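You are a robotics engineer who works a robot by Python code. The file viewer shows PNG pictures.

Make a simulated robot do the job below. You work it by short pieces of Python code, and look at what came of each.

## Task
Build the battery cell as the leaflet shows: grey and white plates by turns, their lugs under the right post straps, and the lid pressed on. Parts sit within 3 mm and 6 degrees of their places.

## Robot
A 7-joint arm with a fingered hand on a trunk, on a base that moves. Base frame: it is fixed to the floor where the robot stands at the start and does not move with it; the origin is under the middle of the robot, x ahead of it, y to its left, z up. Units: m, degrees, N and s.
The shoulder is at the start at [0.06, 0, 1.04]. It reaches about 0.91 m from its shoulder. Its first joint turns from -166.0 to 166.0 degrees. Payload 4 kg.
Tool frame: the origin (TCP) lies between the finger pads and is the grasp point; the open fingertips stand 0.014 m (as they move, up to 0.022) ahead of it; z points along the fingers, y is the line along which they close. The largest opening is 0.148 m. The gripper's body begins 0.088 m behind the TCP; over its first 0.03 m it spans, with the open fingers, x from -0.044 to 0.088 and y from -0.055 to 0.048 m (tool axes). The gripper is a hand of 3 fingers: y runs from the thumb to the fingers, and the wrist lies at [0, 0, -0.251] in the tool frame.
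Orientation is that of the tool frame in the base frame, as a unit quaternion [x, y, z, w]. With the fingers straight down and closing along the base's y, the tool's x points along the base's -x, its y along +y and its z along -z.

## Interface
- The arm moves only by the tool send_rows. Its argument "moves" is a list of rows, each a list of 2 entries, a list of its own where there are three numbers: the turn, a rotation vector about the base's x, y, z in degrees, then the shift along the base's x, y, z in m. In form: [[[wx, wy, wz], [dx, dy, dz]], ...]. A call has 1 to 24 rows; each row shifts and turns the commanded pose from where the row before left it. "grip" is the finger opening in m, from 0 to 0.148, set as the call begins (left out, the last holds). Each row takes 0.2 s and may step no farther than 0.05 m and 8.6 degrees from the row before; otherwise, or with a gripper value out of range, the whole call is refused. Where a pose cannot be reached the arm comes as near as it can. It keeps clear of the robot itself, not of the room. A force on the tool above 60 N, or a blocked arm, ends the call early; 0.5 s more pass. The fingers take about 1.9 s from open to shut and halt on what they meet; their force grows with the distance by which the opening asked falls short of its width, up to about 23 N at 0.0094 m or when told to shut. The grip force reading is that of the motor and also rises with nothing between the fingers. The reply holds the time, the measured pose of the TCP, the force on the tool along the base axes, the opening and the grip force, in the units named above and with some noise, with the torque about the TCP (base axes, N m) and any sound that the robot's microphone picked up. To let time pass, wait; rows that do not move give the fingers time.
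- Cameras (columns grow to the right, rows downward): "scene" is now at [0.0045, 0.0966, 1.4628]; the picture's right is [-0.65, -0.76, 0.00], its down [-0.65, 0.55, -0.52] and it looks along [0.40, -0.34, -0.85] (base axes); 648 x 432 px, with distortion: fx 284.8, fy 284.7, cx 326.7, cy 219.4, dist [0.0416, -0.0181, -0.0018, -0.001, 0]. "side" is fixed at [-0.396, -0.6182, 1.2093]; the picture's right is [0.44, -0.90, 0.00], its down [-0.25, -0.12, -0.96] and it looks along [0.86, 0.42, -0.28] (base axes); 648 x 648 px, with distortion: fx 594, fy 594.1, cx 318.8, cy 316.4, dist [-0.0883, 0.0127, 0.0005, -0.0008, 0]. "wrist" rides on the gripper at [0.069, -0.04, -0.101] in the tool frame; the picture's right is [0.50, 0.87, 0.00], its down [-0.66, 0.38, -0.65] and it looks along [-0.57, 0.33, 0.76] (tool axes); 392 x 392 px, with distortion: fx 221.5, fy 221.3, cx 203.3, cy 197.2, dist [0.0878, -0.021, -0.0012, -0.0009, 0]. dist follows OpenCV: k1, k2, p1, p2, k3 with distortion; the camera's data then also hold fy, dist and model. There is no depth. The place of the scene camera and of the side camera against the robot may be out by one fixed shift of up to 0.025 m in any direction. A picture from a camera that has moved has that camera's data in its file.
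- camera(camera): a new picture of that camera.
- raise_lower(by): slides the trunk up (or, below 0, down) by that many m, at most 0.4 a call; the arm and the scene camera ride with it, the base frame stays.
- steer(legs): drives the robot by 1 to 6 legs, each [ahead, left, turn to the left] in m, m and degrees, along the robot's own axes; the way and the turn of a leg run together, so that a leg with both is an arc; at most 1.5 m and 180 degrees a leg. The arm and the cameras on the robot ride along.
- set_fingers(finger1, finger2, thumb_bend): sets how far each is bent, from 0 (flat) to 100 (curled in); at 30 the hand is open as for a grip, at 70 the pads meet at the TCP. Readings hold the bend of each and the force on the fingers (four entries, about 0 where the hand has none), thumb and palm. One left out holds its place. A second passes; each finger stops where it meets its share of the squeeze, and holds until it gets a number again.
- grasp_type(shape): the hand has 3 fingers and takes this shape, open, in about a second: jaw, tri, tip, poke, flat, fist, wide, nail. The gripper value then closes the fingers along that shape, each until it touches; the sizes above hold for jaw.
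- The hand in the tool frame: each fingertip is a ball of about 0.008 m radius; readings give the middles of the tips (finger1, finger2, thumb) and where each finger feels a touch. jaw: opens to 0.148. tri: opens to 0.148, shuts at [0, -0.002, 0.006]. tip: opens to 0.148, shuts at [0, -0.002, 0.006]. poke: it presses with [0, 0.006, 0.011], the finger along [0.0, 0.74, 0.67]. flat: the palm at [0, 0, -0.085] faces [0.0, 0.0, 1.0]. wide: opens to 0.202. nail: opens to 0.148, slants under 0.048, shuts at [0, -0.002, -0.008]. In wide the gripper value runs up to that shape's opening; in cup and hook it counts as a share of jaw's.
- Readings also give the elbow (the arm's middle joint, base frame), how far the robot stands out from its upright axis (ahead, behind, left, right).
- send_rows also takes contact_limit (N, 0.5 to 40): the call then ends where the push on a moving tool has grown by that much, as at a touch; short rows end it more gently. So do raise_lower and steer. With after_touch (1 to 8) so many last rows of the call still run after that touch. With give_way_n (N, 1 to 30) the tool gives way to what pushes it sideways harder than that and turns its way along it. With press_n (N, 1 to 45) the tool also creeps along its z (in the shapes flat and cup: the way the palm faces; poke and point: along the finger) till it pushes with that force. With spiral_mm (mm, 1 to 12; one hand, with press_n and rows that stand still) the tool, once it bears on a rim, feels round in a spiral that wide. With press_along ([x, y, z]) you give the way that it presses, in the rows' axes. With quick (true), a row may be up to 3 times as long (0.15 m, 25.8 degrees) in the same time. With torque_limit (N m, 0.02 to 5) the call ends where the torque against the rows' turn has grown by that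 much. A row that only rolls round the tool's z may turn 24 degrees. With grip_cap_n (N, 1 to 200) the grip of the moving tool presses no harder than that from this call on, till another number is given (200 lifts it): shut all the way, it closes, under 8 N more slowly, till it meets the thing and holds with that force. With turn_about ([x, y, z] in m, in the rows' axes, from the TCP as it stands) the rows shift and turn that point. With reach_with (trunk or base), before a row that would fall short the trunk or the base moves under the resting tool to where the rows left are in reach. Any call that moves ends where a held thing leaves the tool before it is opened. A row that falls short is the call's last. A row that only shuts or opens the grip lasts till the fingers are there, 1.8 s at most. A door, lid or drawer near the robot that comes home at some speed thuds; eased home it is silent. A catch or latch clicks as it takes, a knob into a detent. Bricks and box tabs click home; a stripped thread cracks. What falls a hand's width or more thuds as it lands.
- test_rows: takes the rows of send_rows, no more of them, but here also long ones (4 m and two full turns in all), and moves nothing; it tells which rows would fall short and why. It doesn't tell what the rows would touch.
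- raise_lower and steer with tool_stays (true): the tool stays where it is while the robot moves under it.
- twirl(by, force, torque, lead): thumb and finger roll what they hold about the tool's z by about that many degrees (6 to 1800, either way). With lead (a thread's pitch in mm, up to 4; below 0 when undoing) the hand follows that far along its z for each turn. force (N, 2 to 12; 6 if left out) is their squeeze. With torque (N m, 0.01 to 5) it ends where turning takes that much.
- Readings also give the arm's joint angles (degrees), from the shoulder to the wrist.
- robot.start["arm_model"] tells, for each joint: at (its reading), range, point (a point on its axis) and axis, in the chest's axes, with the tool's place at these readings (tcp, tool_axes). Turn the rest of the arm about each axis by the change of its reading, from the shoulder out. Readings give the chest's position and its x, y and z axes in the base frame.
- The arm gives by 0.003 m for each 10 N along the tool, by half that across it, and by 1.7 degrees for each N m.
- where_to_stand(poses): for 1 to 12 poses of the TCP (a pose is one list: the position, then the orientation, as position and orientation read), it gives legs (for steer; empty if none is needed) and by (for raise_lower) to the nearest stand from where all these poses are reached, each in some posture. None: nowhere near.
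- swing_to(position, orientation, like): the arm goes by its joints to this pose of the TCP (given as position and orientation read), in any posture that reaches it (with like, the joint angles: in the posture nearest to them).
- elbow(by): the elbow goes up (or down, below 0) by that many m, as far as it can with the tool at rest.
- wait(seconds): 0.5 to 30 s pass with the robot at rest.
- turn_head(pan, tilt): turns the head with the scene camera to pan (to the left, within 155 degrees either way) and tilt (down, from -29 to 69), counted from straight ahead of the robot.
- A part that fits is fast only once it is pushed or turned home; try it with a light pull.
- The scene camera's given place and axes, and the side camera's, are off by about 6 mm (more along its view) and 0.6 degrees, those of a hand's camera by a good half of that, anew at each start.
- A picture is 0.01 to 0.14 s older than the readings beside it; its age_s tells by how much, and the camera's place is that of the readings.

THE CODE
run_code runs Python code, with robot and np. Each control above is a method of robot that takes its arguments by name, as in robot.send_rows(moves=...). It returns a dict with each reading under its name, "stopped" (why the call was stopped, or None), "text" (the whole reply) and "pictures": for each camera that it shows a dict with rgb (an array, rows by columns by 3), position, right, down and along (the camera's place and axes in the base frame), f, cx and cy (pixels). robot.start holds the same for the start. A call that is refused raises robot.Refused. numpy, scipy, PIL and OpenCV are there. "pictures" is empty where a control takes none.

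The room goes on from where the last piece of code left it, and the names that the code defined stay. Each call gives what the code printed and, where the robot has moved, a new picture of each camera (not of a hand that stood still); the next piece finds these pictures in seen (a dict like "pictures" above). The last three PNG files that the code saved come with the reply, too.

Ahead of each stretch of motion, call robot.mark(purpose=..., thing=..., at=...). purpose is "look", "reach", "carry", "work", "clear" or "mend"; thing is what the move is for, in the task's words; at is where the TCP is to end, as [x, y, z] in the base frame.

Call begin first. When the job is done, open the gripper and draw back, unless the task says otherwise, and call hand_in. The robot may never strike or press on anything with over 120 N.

Request:
begin()

```text
The code runs in /workdir/runs/start0.
time: 0.0
position: [0.2897, 0.144, 1.1683]
orientation: [0.0, 1.0, 0.0, 0.0]
ft_force: [0.1, 0.2, -0.8]
moment: [0.02, 0.0, 0.02]
finger_gap: 0.148
grasp_force: 0.1
shape: jaw
bend: [30.0, 30.0, 30.0]
finger forces: [0.0, 0.0, 0.0, 0.0, 0.0, 0.1]
fingertips: [[0.0711, 0.0413, 0.0062], [-0.071, 0.0405, 0.0066], [-0.0001, -0.082, 0.0055]]
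joint angles: [-31.6, -14.8, 0.5, 103.7, 0.1, 91.2, -58.0]
elbow: [0.0135, -0.0242, 1.3739]
trunk travel left (down, up): [-0.475, 0.115]
robot x, y, heading: [0.0007, 0.0012, 0.2]
stands out: [0.372, 0.285, 0.299, 0.261]
chest position: [0.0005, -0.0004, 1.0398]
chest axes: [[1.0, 0.0, 0.0], [0.0, 1.0, -0.0001], [0.0, 0.0001, 1.0]]
head pan, tilt: [-40.2, 58.5]
at 0 s; pictures: scene, wrist, side
```

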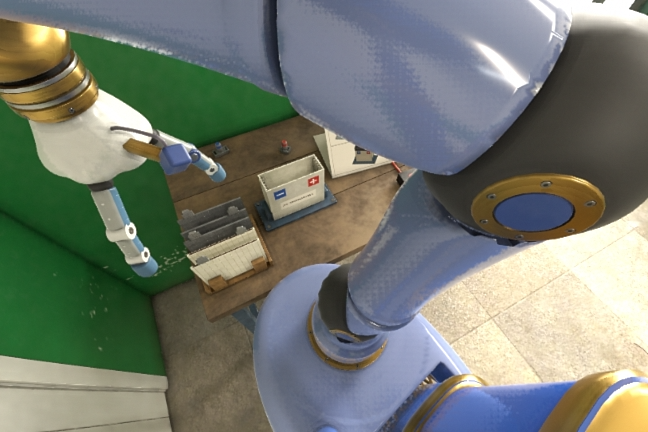

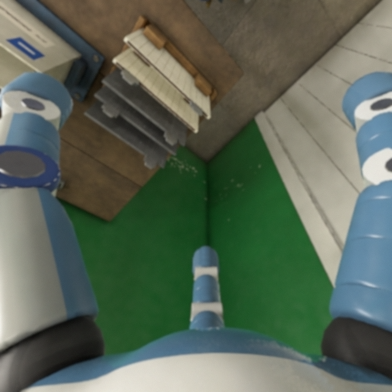

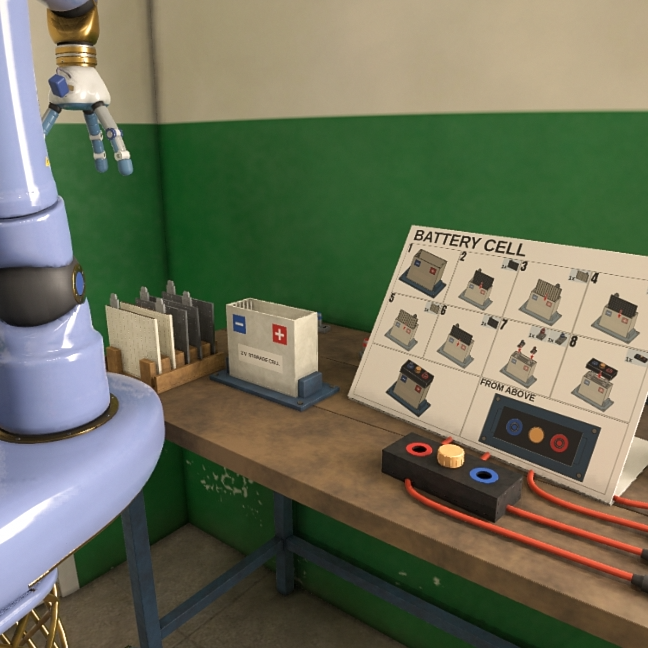

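```python
from PIL import Image
import cv2, json
print(robot.start.keys())
for k,v in robot.start['pictures'].items():
    print(k,{a:(b if a!='rgb' else b.shape) for a,b in v.items()})
print(robot.start['arm_model'])
def crop(img,box,s,name):
    im=Image.fromarray(img).crop(box)
    im=im.resize((int(im.width*s),int(im.height*s)),Image.BICUBIC); im.save(name)
P0=robot.start['pictures']
crop(P0['side']['rgb'],(380,215,648,500),4,'a.png')
crop(P0['side']['rgb'],(90,260,370,430),4,'b.png')
crop(P0['scene']['rgb'],(160,110,420,330),4.5,'c.png')
```

```text
dict_keys(['stopped', 'text', 'time', 'position', 'orientation', 'ft_force', 'moment', 'finger_gap', 'grasp_force', 'shape', 'bend', 'finger forces', 'fingertips', 'joint angles', 'elbow', 'trunk travel left (down, up)', 'robot x, y, heading', 'stands out', 'chest position', 'chest axes', 'head pan, tilt', 'pictures', 'arm_model'])
scene {'position': array([0.0045, 0.0966, 1.4628]), 'right': array([-6.457e-01, -7.636e-01,  1.000e-04]), 'down': array([-0.6513,  0.5507, -0.5221]), 'along': array([ 0.3986, -0.3371, -0.8529]), 'f': 284.8, 'cx': 326.7, 'cy': 219.4, 'fy': 284.7, 'dist': array([ 0.0416, -0.0181, -0.0018, -0.001 ,  0.    ]), 'model': 'radial', 'age_s': 0.048, 'rgb': (432, 648, 3)}
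wrist {'position': array([0.2201, 0.1063, 1.2672]), 'right': array([-5.008e-01,  8.655e-01,  2.000e-04]), 'down': array([0.6557, 0.3792, 0.653 ]), 'along': array([ 0.5652,  0.3271, -0.7574]), 'f': 221.5, 'cx': 203.3, 'cy': 197.2, 'fy': 221.3, 'dist': array([ 0.0878, -0.021 , -0.0012, -0.0009,  0.    ]), 'model': 'radial', 'age_s': 0.038, 'rgb': (392, 392, 3)}
side {'position': array([-0.396 , -0.6182,  1.2093]), 'right': array([ 0.4411, -0.8974,  0.    ]), 'down': array([-0.2518, -0.1238, -0.9598]), 'along': array([ 0.8614,  0.4234, -0.2806]), 'f': 594.0, 'cx': 318.8, 'cy': 316.4, 'fy': 594.1, 'dist': array([-0.0883,  0.0127,  0.0005, -0.0008,  0.    ]), 'model': 'radial', 'age_s': 0.08, 'rgb': (648, 648, 3)}
{'at': [-31.56, -14.85, 0.49, 103.67, 0.12, 91.19, -57.96], 'range': [[-164.0, 164.0], [-84.0, 118.0], [-147.0, 147.0], [2.0, 147.0], [-164.0, 164.0], [-115.0, 115.0], [-172.0, 172.0]], 'point': [[0.06, -0.0001, -0.1617], [0.06, -0.0001, 0.0002], [0.038, -0.0136, 0.0978], [0.0164, -0.0265, 0.3349], [0.1035, 0.028, 0.3736], [0.2898, 0.1447, 0.3781], [0.2898, 0.1447, 0.3081]], 'axis': [[0.0, 0.0001, -1.0], [-0.5234, 0.8521, 0.0001], [-0.2184, -0.1342, 0.9666], [-0.5304, 0.8477, -0.0021], [0.8475, 0.5304, 0.0207], [-0.5305, 0.8477, 0.0], [0.0, 0.0, -1.0]], 'slides': [False, False, False, False, False, False, False], 'tcp': [0.2898, 0.1447, 0.1274], 'tool_axes': [[-1.0, 0.0, 0.0], [0.0, 1.0, 0.0], [0.0, 0.0, -1.0]]}
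at 0 s; pictures: a.png, b.png, c.png
```

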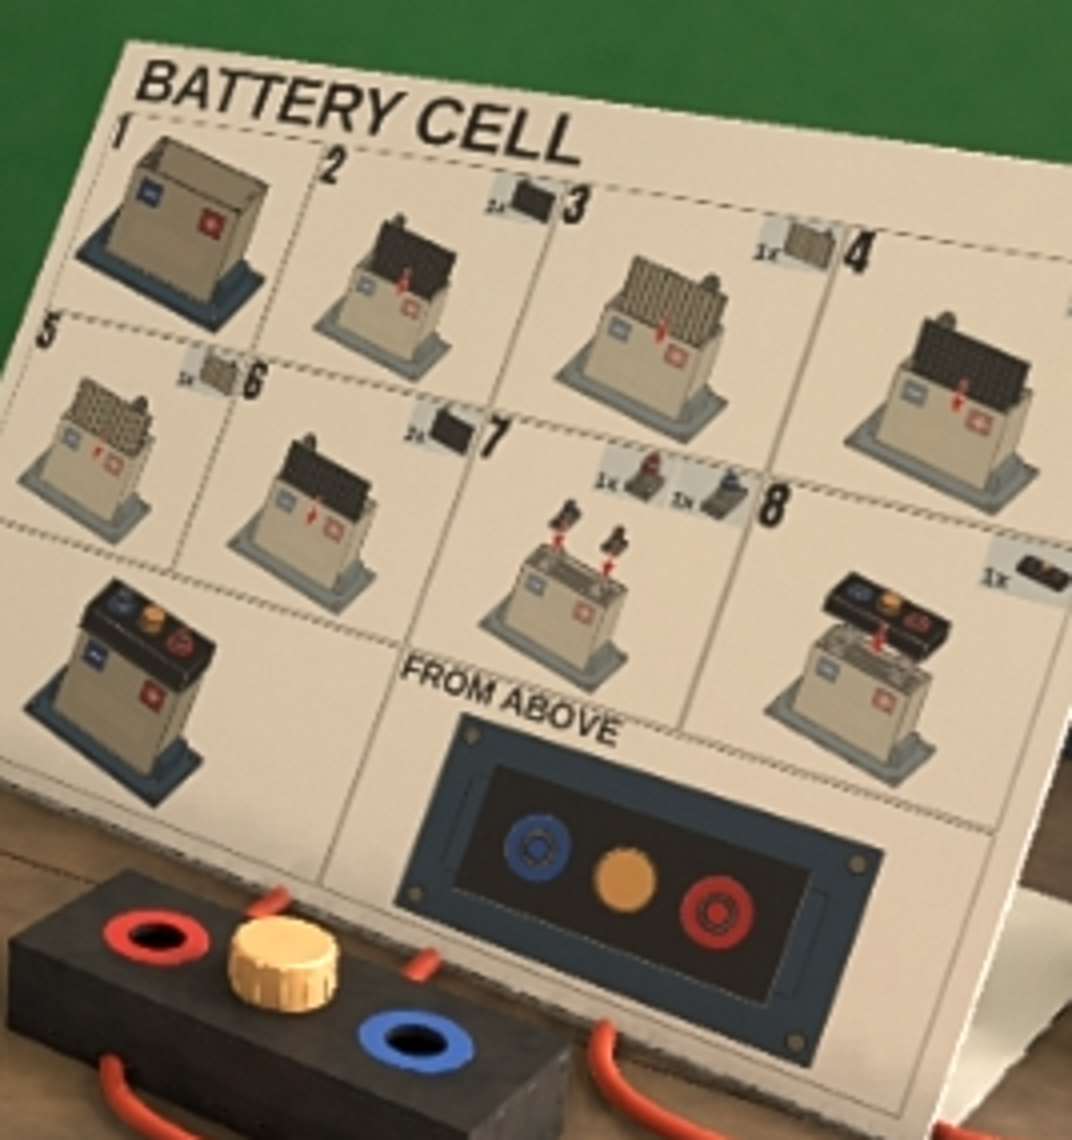

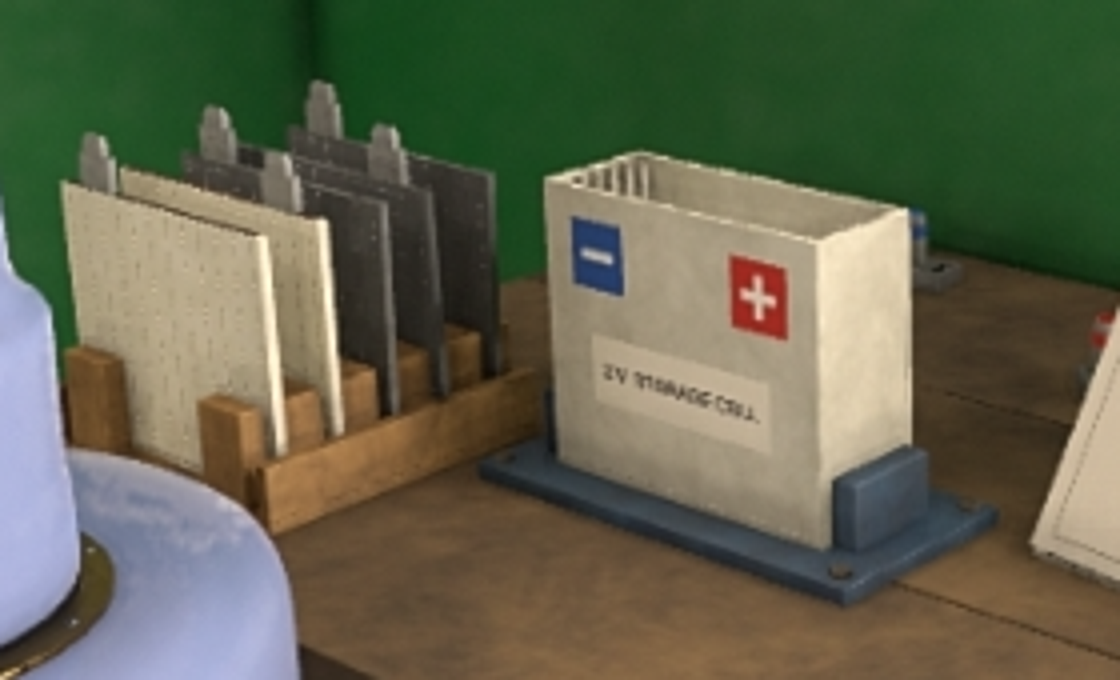

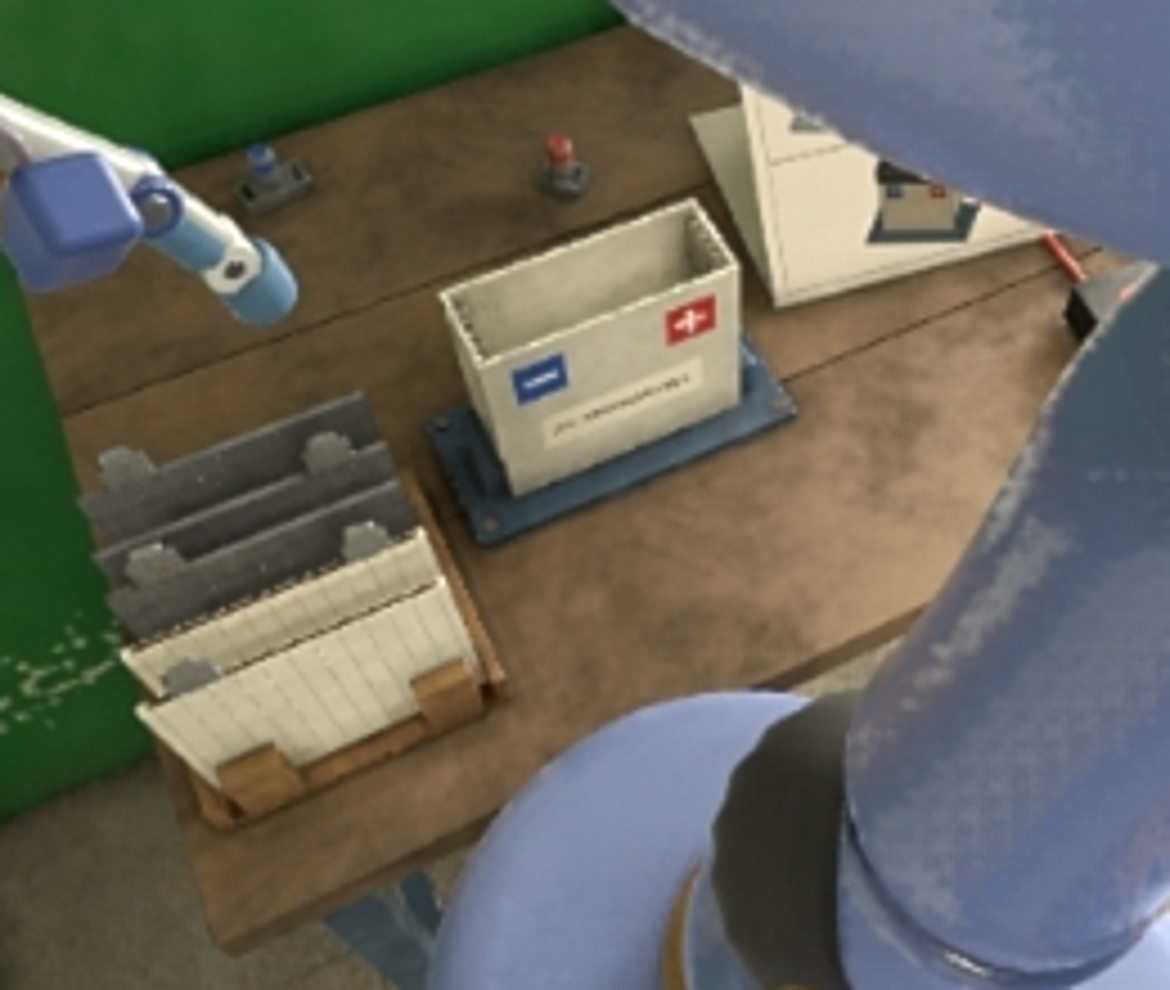

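```python
def snap(cam,n=6):
    ims=[];
    for i in range(n):
        r=robot.camera(camera=cam); p=r['pictures'][cam]; ims.append(p['rgb'].astype(float))
    p=dict(p); p['rgb']=np.clip(np.mean(ims,0)+.5,0,255).astype(np.uint8); return p
def Kof(p): return np.array([[p['f'],0,p['cx']],[0,p.get('fy',p['f']),p['cy']],[0,0,1.]])
def Rof(p): return np.array([p['right'],p['down'],p['along']],float)
def ray(p,uv):
    u=cv2.undistortPointsIter(np.array(uv,float).reshape(1,1,2),Kof(p),np.array(p['dist'],float),None,None,(3,50,1e-9))[0,0]
    d=Rof(p).T@np.array([u[0],u[1],1]); return np.array(p['position'],float),d/np.linalg.norm(d)
def proj(p,X):
    X=np.array(X,float).reshape(-1,3); c=(X-np.array(p['position']))@Rof(p).T
    return cv2.projectPoints(c,np.zeros(3),np.zeros(3),Kof(p),np.array(p['dist'],float))[0].reshape(-1,2)
def onz(p,uv,z):
    o,d=ray(p,uv); return o+d*(z-o[2])/d[2]
def tri(*obs):
    A=np.zeros((3,3));b=np.zeros(3);rs=[]
    for p,uv in obs:
        o,d=ray(p,uv); M=np.eye(3)-np.outer(d,d); A+=M;b+=M@o; rs.append((o,M))
    X=np.linalg.solve(A,b); return X,[float(np.linalg.norm(M@(X-o))) for o,M in rs]
def gcrop(p,box,s,name,step=10,pts=None,gam=1.0):
    img=p['rgb'] if isinstance(p,dict) else p
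    if gam!=1: img=(255*(img/255.)**gam).astype(np.uint8)
    im=np.array(Image.fromarray(img).crop(box).resize((int((box[2]-box[0])*s),int((box[3]-box[1])*s)),Image.BICUBIC))
    for x in range((box[0]//step+1)*step,box[2],step):
        X=int((x-box[0]+.5)*s); cv2.line(im,(X,0),(X,8),(255,255,0),1); cv2.putText(im,str(x),(X-12,20),0,0.35,(255,255,0),1)
    for y in range((box[1]//step+1)*step,box[3],step):
        Y=int((y-box[1]+.5)*s); cv2.line(im,(0,Y),(8,Y),(255,255,0),1); cv2.putText(im,str(y),(10,Y+4),0,0.35,(255,255,0),1)
    if pts is not None:
        for u in pts:
            cv2.drawMarker(im,(int(round((u[0]-box[0]+.5)*s)),int(round((u[1]-box[1]+.5)*s))),(255,0,255),cv2.MARKER_CROSS,9,1)
    Image.fromarray(im).save(name)
np.set_printoptions(precision=4,suppress=True,linewidth=150)
S0=snap('side',8); C0=snap('scene',8); W0=snap('wrist',8)
gcrop(S0,(400,240,540,370),8,'a.png')
gcrop(S0,(480,255,648,420),7,'b.png')
gcrop(W0,(0,0,260,240),4.5,'c.png')
```

```text
at 0 s; pictures: a.png, b.png, c.png
```

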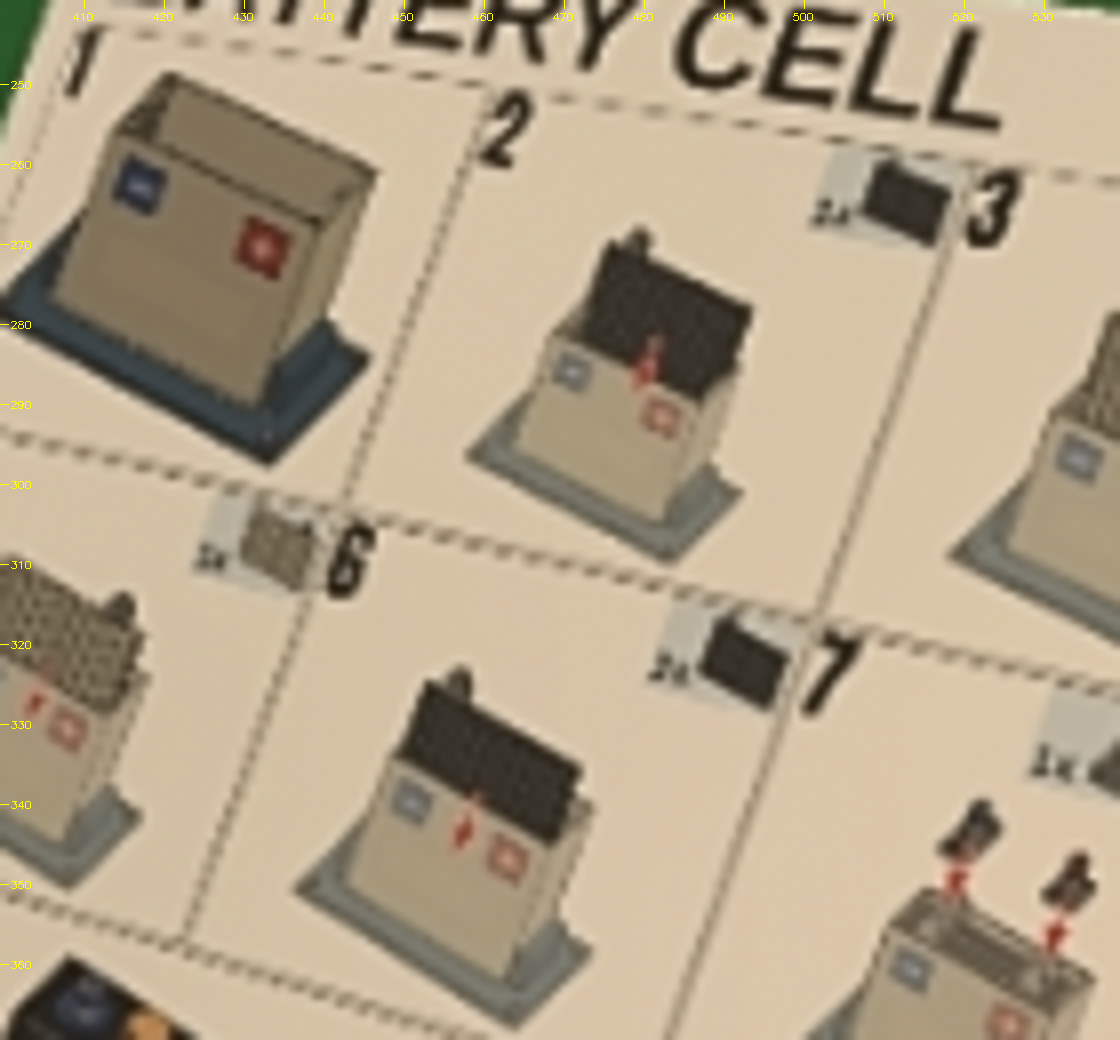

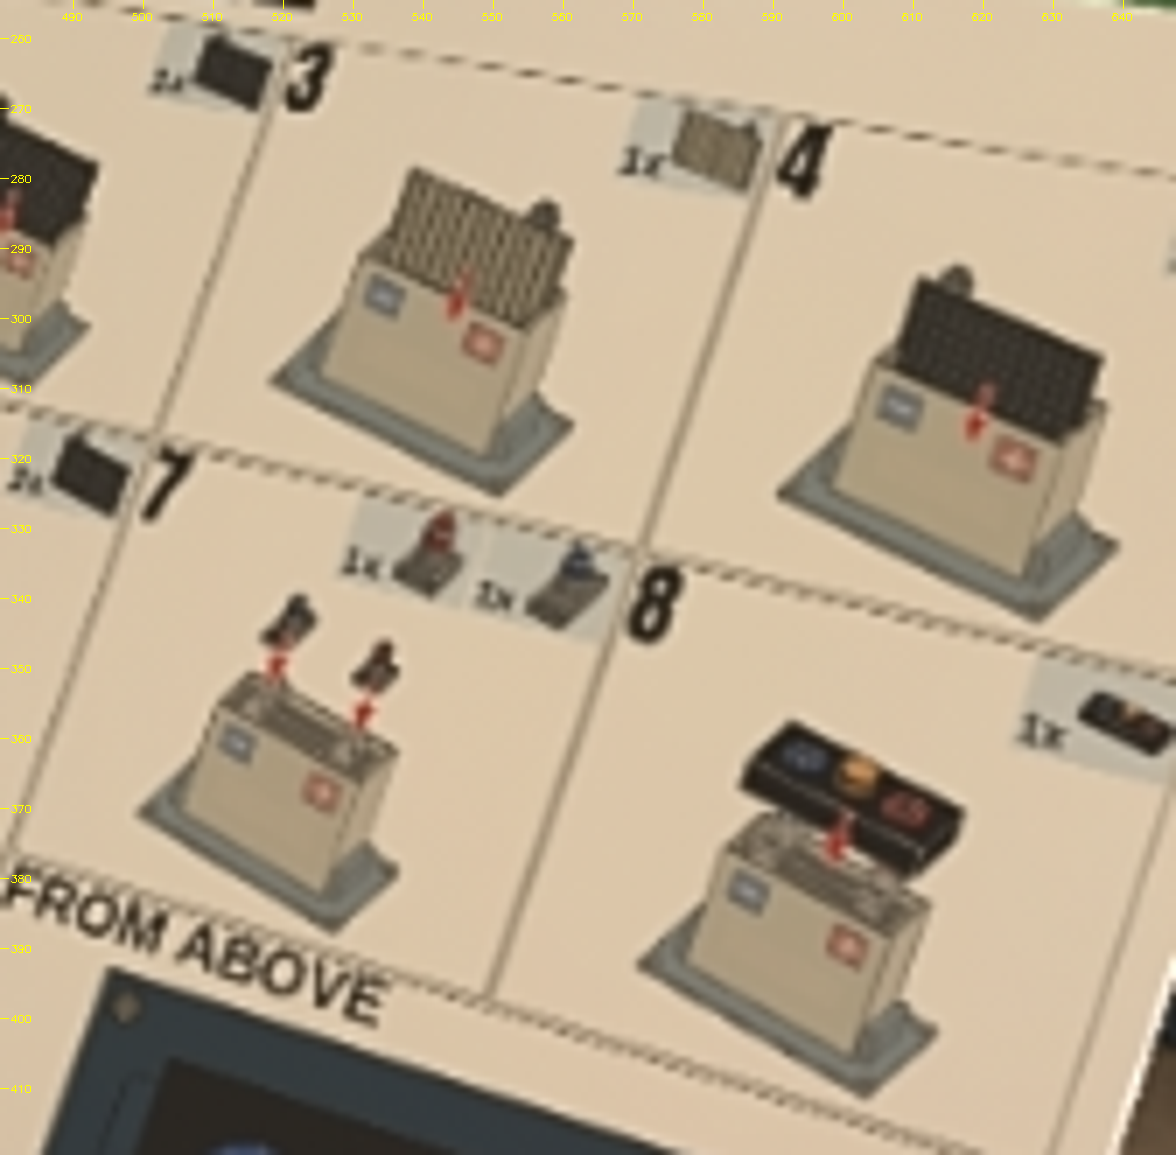

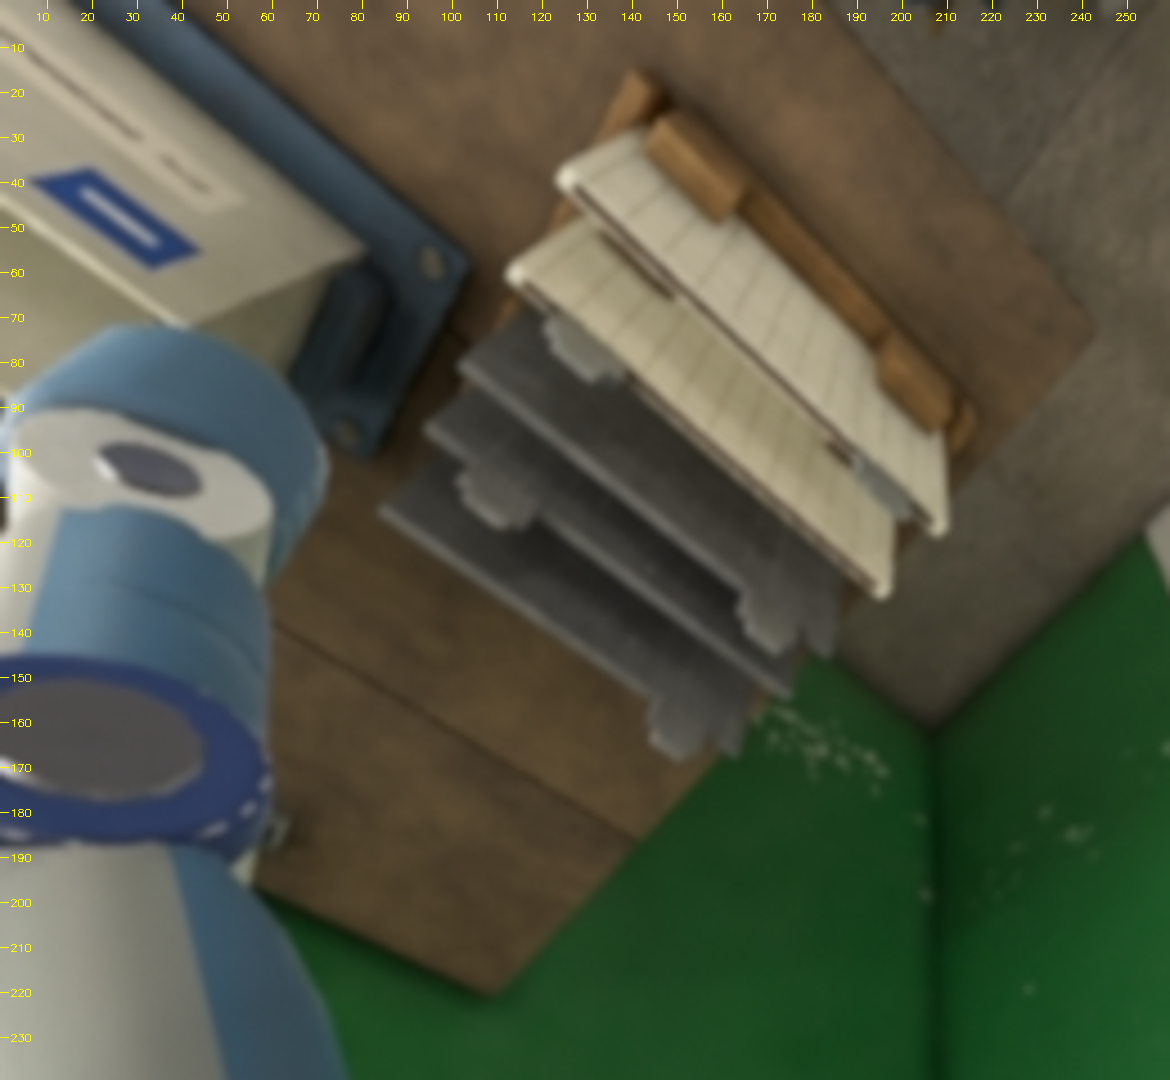

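```python
gcrop(S0,(95,270,235,400),8,'a.png',gam=0.8)
gcrop(S0,(200,285,350,420),8,'b.png',gam=0.8)
gcrop(C0,(165,185,285,305),9,'c.png',gam=0.8)
```

```text
at 0 s; pictures: a.png, b.png, c.png
```

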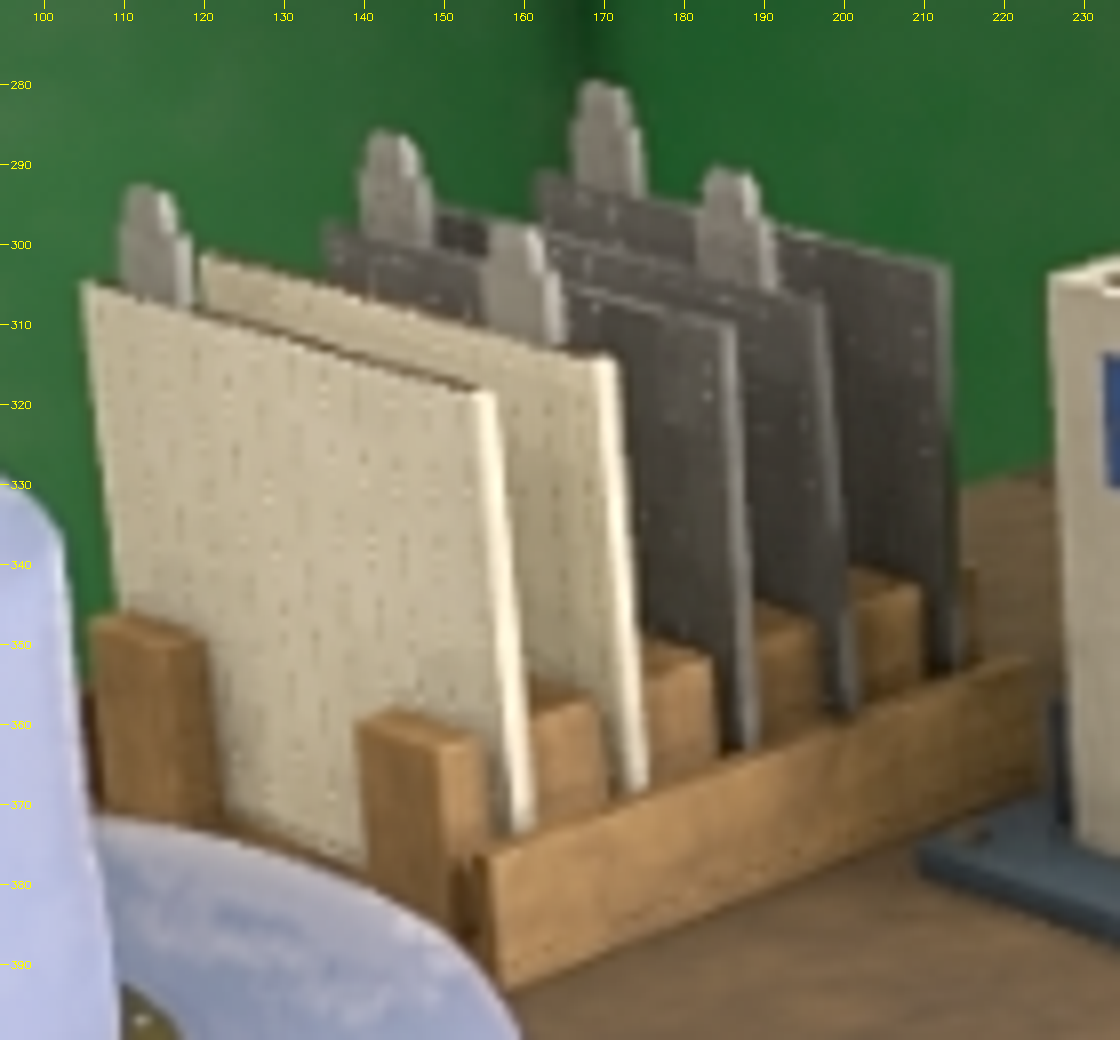

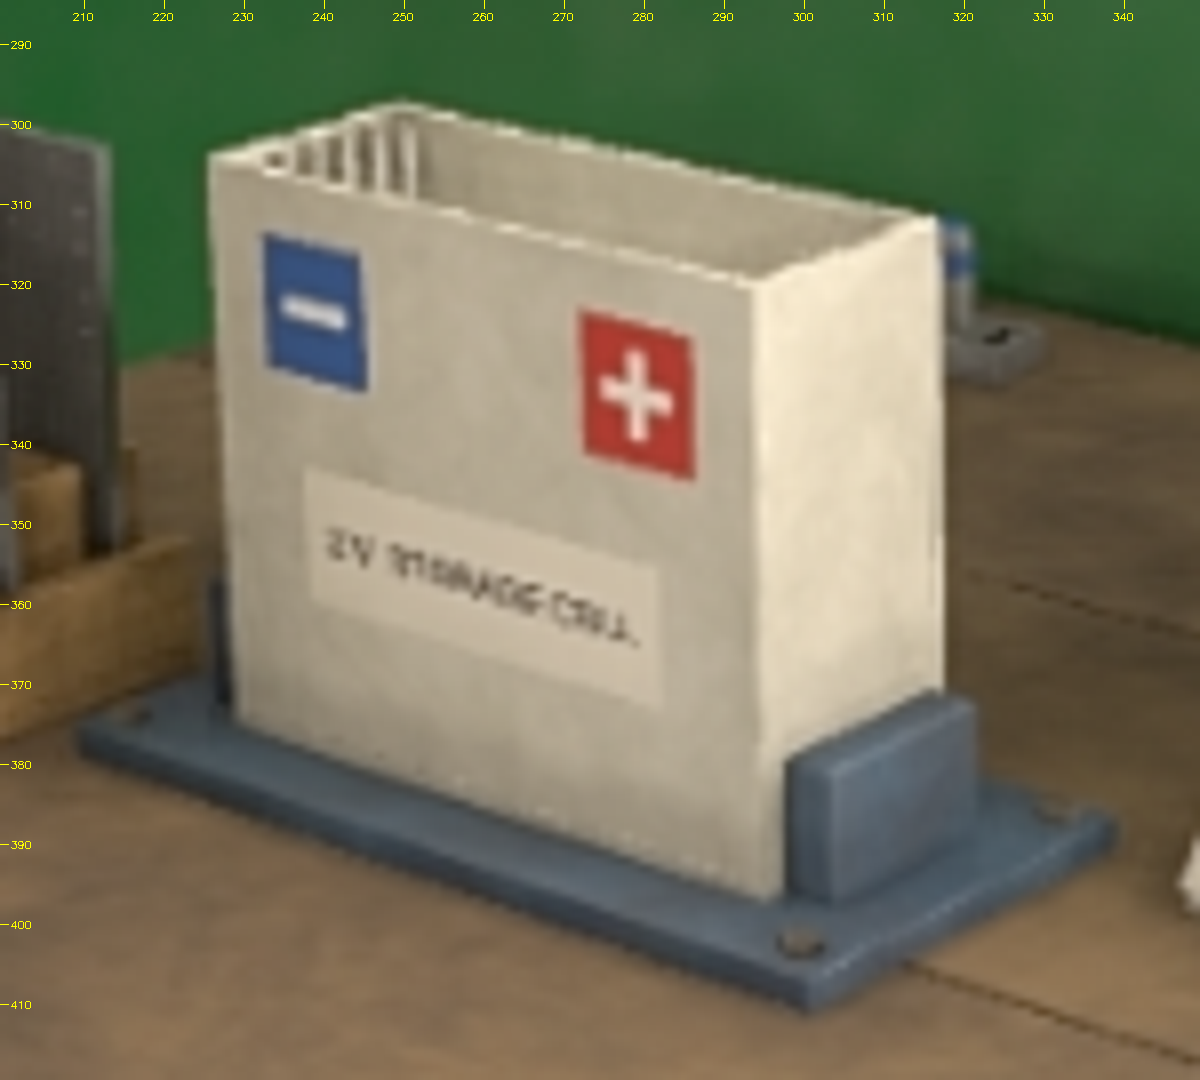

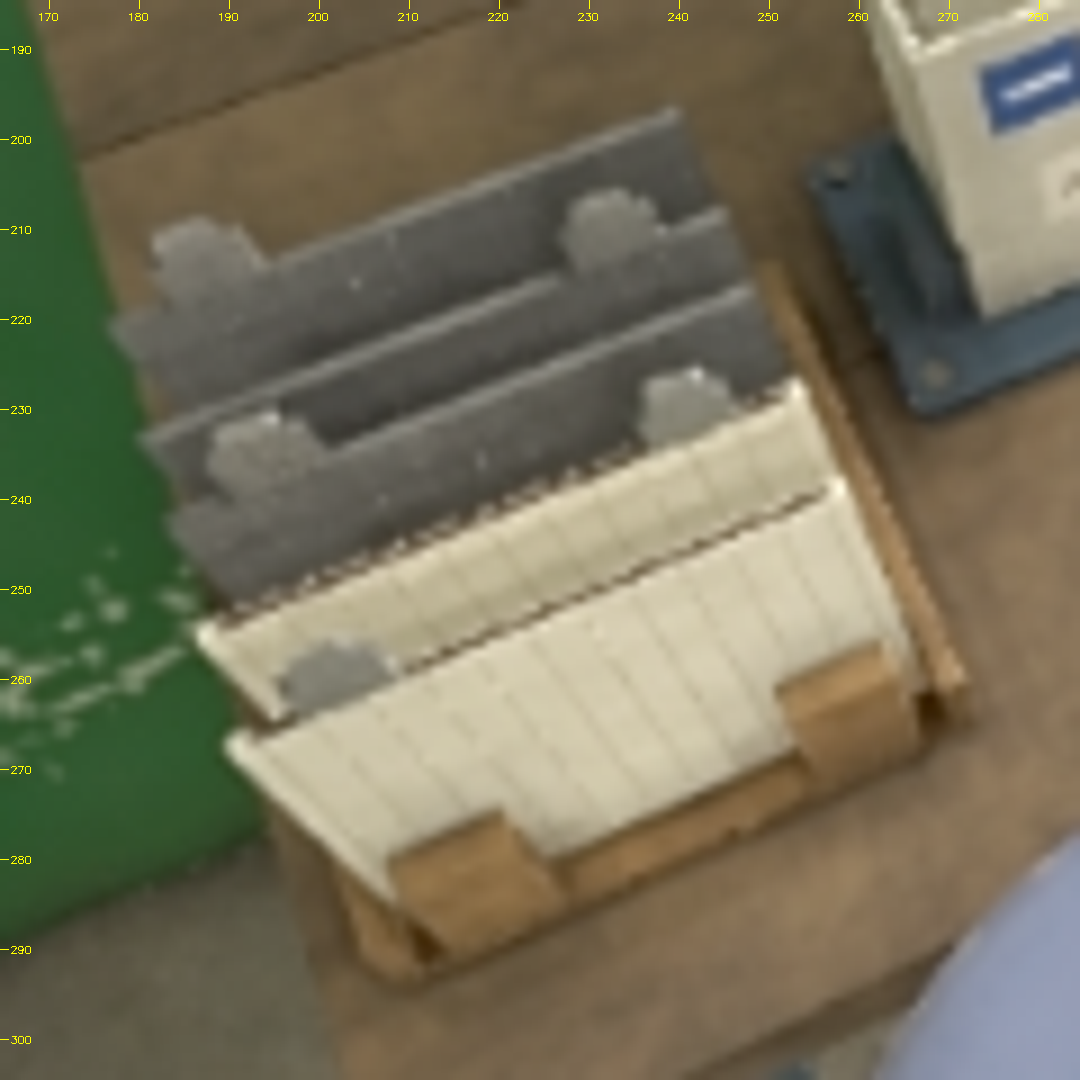

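```python
gcrop(C0,(245,130,345,240),10,'a.png',gam=0.8)
gcrop(C0,(200,128,305,168),11,'b.png',gam=0.8)
gcrop(S0,(370,415,540,535),7,'c.png',gam=0.7)
```

```text
at 0 s; pictures: a.png, b.png, c.png
```

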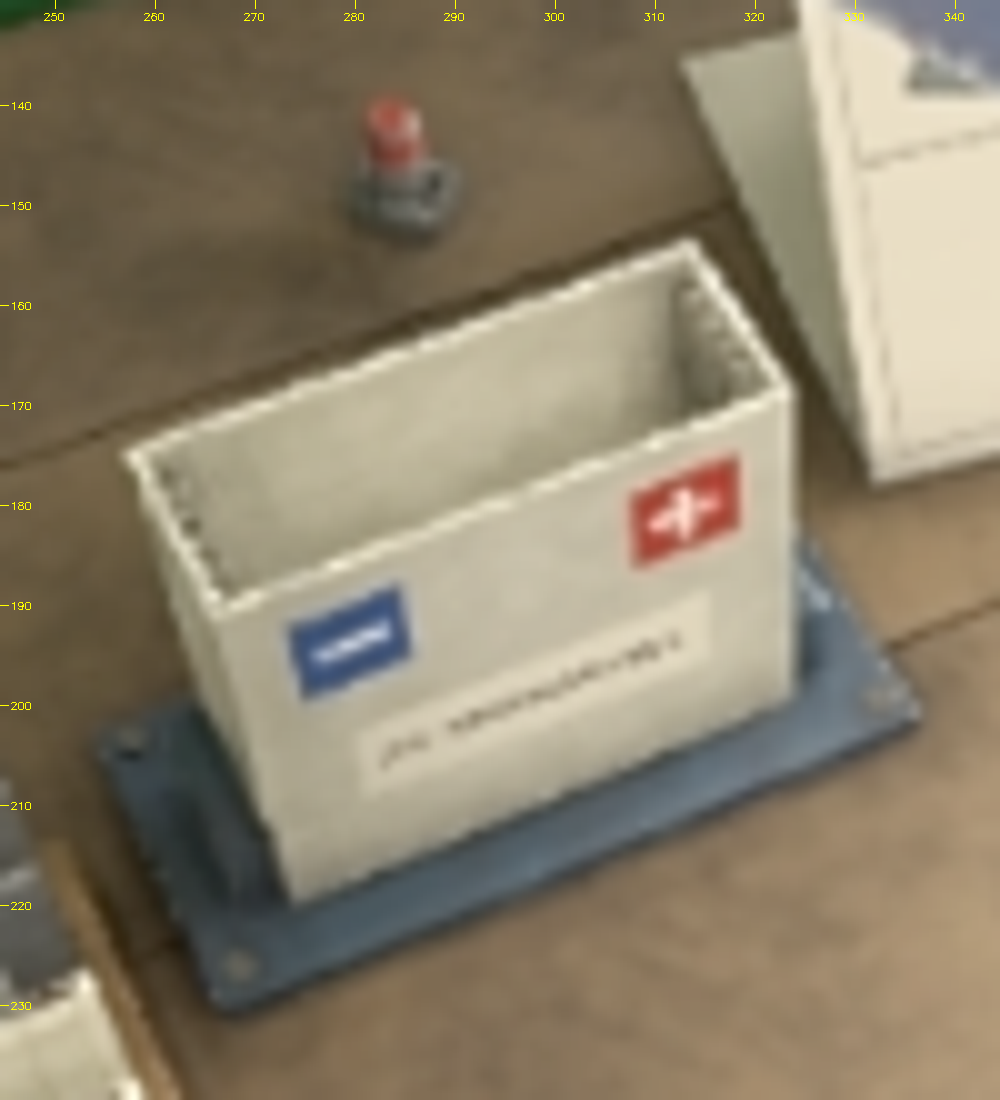

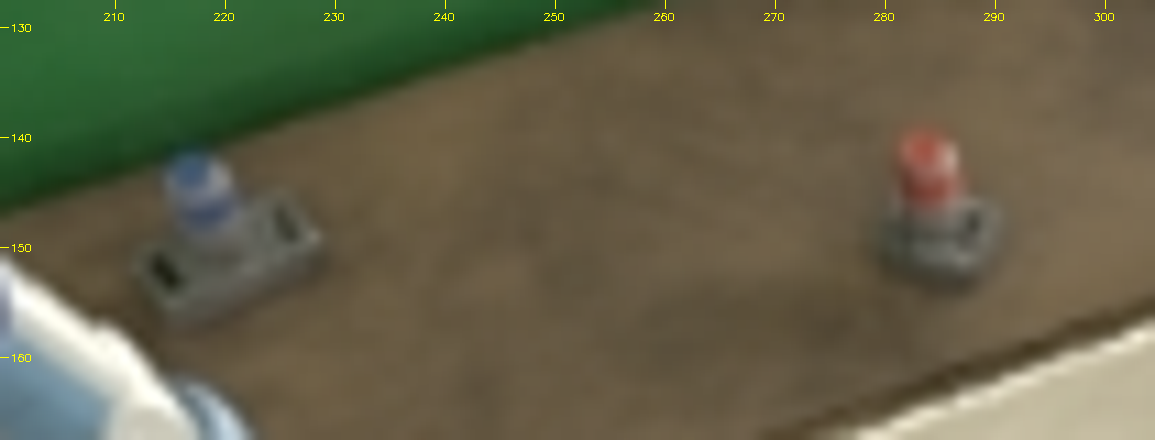

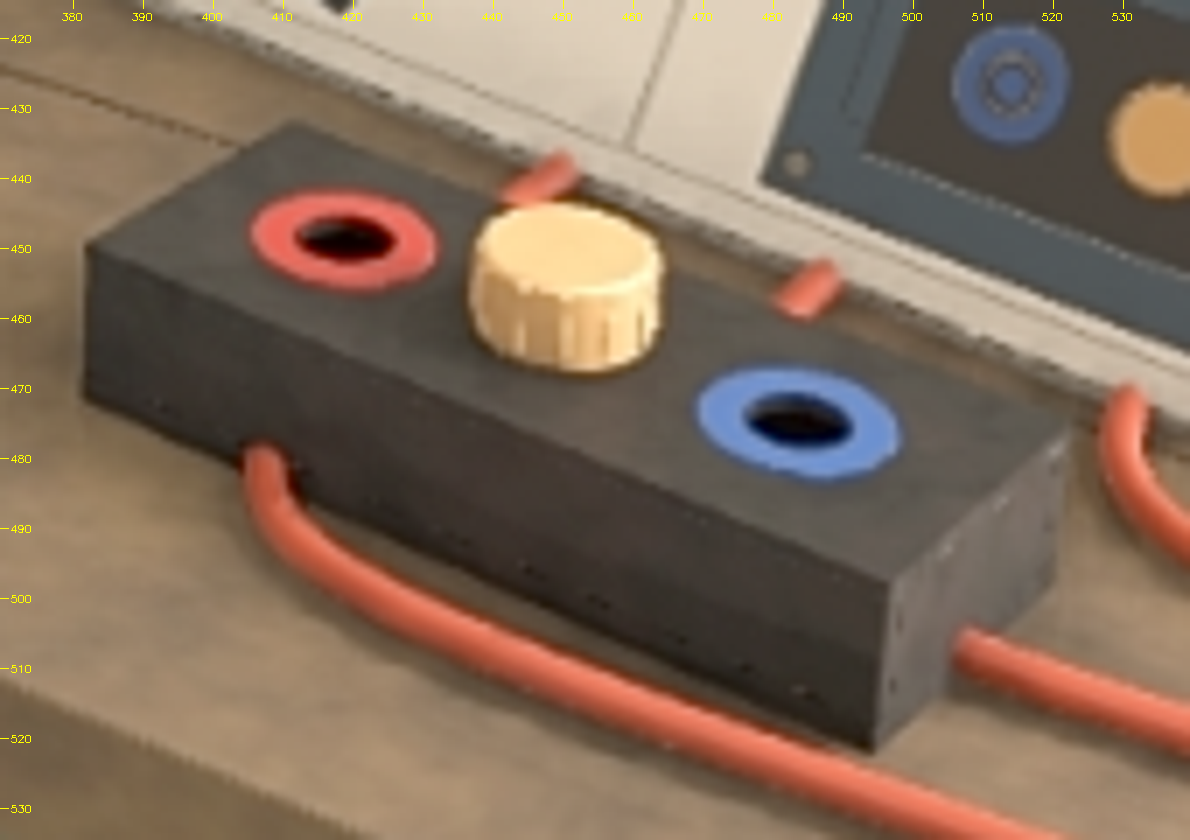

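```python
def U(box,s):
    return lambda X,Y:(box[0]+X/s-.5,box[1]+Y/s-.5)
sa=U((95,270),8); sb=U((200,285),8); ca=U((165,185),9); cb=U((245,130),10); wa=U((0,0),4.5); cs=U((200,128),11); sl=U((370,415),7)
pts={
'case FL':dict(s=sb(209,155),c=cb(219,612),w=wa(187,328)),
'case FR':dict(s=sb(757,288),c=cb(793,388)),
'case BL':dict(s=sb(402,100),c=cb(122,455)),
'case BR':dict(s=sb(940,217),c=cb(692,238)),
'case FLb':dict(s=sb(236,720),c=cb(295,905),w=wa(366,247)),
'case FRb':dict(s=sb(765,900),c=cb(795,692)),
'screw FL':dict(s=sb(131,714),c=cb(238,966),w=wa(432,263)),
'screw FR':dict(s=sb(800,940),c=cb(879,697)),
'minus':dict(s=sb(315,312),c=cb(351,642),w=wa(118,217)),
'plus':dict(s=sb(637,394),c=cb(685,512)),
'w1 R':dict(s=sa(484,393),c=ca(838,484),w=wa(563,178)),
'w1 L':dict(s=sa(88,283),c=ca(230,740),w=wa(941,528)),
'w2 R':dict(s=sa(604,358),c=ca(796,384),w=wa(513,272)),
'w2 L':dict(s=sa(208,256),c=ca(198,630),w=wa(884,592)),
'g1 R':dict(s=sa(729,324),c=ca(750,287),w=wa(462,366)),
'g1 L':dict(s=sa(328,222),c=ca(167,517),w=wa(828,653)),
'g2 R':dict(s=sa(817,293),c=ca(723,209),w=wa(426,429)),
'g2 L':dict(c=ca(139,437),w=wa(790,695)),
'g3 R':dict(s=sa(943,265),c=ca(678,110),w=wa(381,512)),
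'g3 L':dict(s=sa(540,172),c=ca(108,322),w=wa(736,754)),
'lug w1':dict(s=sa(150,187),c=ca(330,648)),
'lug w2':dict(s=sa(514,227),c=ca(678,376)),
'lug g1':dict(s=sa(389,133),c=ca(250,421)),
'lug g2':dict(s=sa(731,170),c=ca(603,195)),
'lug g3':dict(s=sa(602,83),c=ca(183,226)),
'blue top':dict(s=sb(950,222),c=cs(192,170)),
}
cam0=dict(s=S0,c=C0,w=W0)
for k,o in pts.items():
    X,e=tri(*[(cam0[a],uv) for a,uv in o.items()])
    s=f"{k:10s} {X} {np.round(e,4)}"
    if len(o)==3:
        s+=f"  sc {tri((S0,o['s']),(C0,o['c']))[0]} sw {tri((S0,o['s']),(W0,o['w']))[0]}"
    print(s)
```

```text
case FL    [ 0.3939 -0.0471  0.9433] [0.01   0.0062 0.0145]  sc [ 0.3929 -0.0541  0.9492] sw [ 0.3961 -0.0429  0.9418]
case FR    [ 0.3642 -0.1989  0.9459] [0.0046 0.0046]
case BL    [ 0.4488 -0.0645  0.9479] [0.0052 0.0052]
case BR    [ 0.4174 -0.2111  0.9473] [0.0053 0.0053]
case FLb   [ 0.3943 -0.046   0.817 ] [0.0098 0.0047 0.0135]  sc [ 0.3957 -0.0521  0.8212] sw [ 0.3957 -0.043   0.8154]
case FRb   [ 0.3651 -0.1987  0.8193] [0.004 0.004]
screw FL   [ 0.3868 -0.0237  0.818 ] [0.0092 0.0048 0.0135]  sc [ 0.3891 -0.0296  0.8214] sw [ 0.3876 -0.0208  0.8162]
screw FR   [ 0.3484 -0.2152  0.8205] [0.0044 0.0044]
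minus      [ 0.3877 -0.0762  0.9145] [0.0102 0.0044 0.0133]  sc [ 0.3882 -0.0819  0.9196] sw [ 0.3892 -0.0733  0.9134]
plus       [ 0.3696 -0.1685  0.9187] [0.0049 0.0049]
w1 R       [0.3075 0.0328 0.9339] [0.0082 0.0054 0.013 ]  sc [0.3099 0.0266 0.9361] sw [0.3082 0.0363 0.9323]
w1 L       [0.3334 0.1668 0.9387] [0.0062 0.0067 0.0125]  sc [0.3381 0.162  0.9377] sw [0.3335 0.1712 0.9356]
w2 R       [0.3363 0.026  0.934 ] [0.0088 0.0057 0.0139]  sc [0.3386 0.0195 0.9368] sw [0.3371 0.0296 0.9322]
w2 L       [0.3629 0.1607 0.9376] [0.0068 0.0067 0.0132]  sc [0.3673 0.1553 0.9374] sw [0.3635 0.1653 0.9345]
g1 R       [0.3682 0.019  0.933 ] [0.0095 0.005  0.0136]  sc [0.3699 0.0126 0.9365] sw [0.3695 0.0223 0.9315]
g1 L       [0.3933 0.1536 0.9382] [0.0075 0.0067 0.0139]  sc [0.3972 0.1476 0.9389] sw [0.3945 0.1585 0.9351]
g2 R       [0.3912 0.0129 0.9343] [0.0096 0.0058 0.0143]  sc [0.3918 0.0059 0.9387] sw [0.3931 0.0169 0.9326]
g2 L       [0.3555 0.1408 1.0239] [0.0053 0.0053]
g3 R       [0.4264 0.0052 0.9322] [0.01   0.0058 0.0144]  sc [ 0.4263 -0.002   0.9373] sw [0.4288 0.0092 0.9305]
g3 L       [0.4521 0.1415 0.9366] [0.0083 0.0069 0.0148]  sc [0.4549 0.1346 0.9389] sw [0.4543 0.1468 0.9333]
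lug w1     [0.3287 0.1328 0.9639] [0.0011 0.0011]
lug w2     [0.3409 0.0425 0.9621] [0.0015 0.0015]
lug g1     [0.3897 0.1204 0.9639] [0.0012 0.0012]
lug g2     [0.3951 0.0295 0.9629] [0.0025 0.0025]
lug g3     [0.4474 0.108  0.9643] [0.0019 0.0019]
blue top   [ 0.7073 -0.0706  0.8547] [0.0051 0.0051]
at 0 s; pictures: none, as the robot has not moved
```

```python
from scipy.spatial.transform import Rotation as Rot
r0=robot.start
def Tool(r): return np.array(r['position']),Rot.from_quat(r['orientation']).as_matrix()
def tipsW(r):
    p,R=Tool(r); return p+np.array(r['fingertips'])@R.T
tp=tipsW(r0); print(tp)
gcrop(S0,(30,20,160,190),6.5,'a.png',pts=proj(S0,tp))
gcrop(C0,(60,90,250,290),5.5,'b.png',pts=proj(C0,tp))
gcrop(W0,(0,0,392,392),2.7,'c.png',step=20,pts=proj(W0,tp))
print(proj(S0,tp),proj(C0,tp),proj(W0,tp))
r=robot.camera(camera='wrist'); print(r.keys()); print(r['text'])
```

```text
[[0.2186 0.1853 1.1621]
 [0.3607 0.1845 1.1617]
 [0.2898 0.062  1.1628]]
[[ 23.7934 179.5622]
 [ 94.2014 174.6015]
 [116.6685 177.1417]] [[135.3773 280.754 ]
 [ 92.382  198.2854]
 [207.7527 182.9767]] [[355.9055 109.483 ]
 [199.9673 260.9447]
 [ 39.3301 109.2952]]
dict_keys(['stopped', 'text', 'taken', 'pictures'])
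taken
at 0 s; pictures: a.png, b.png, c.png
```

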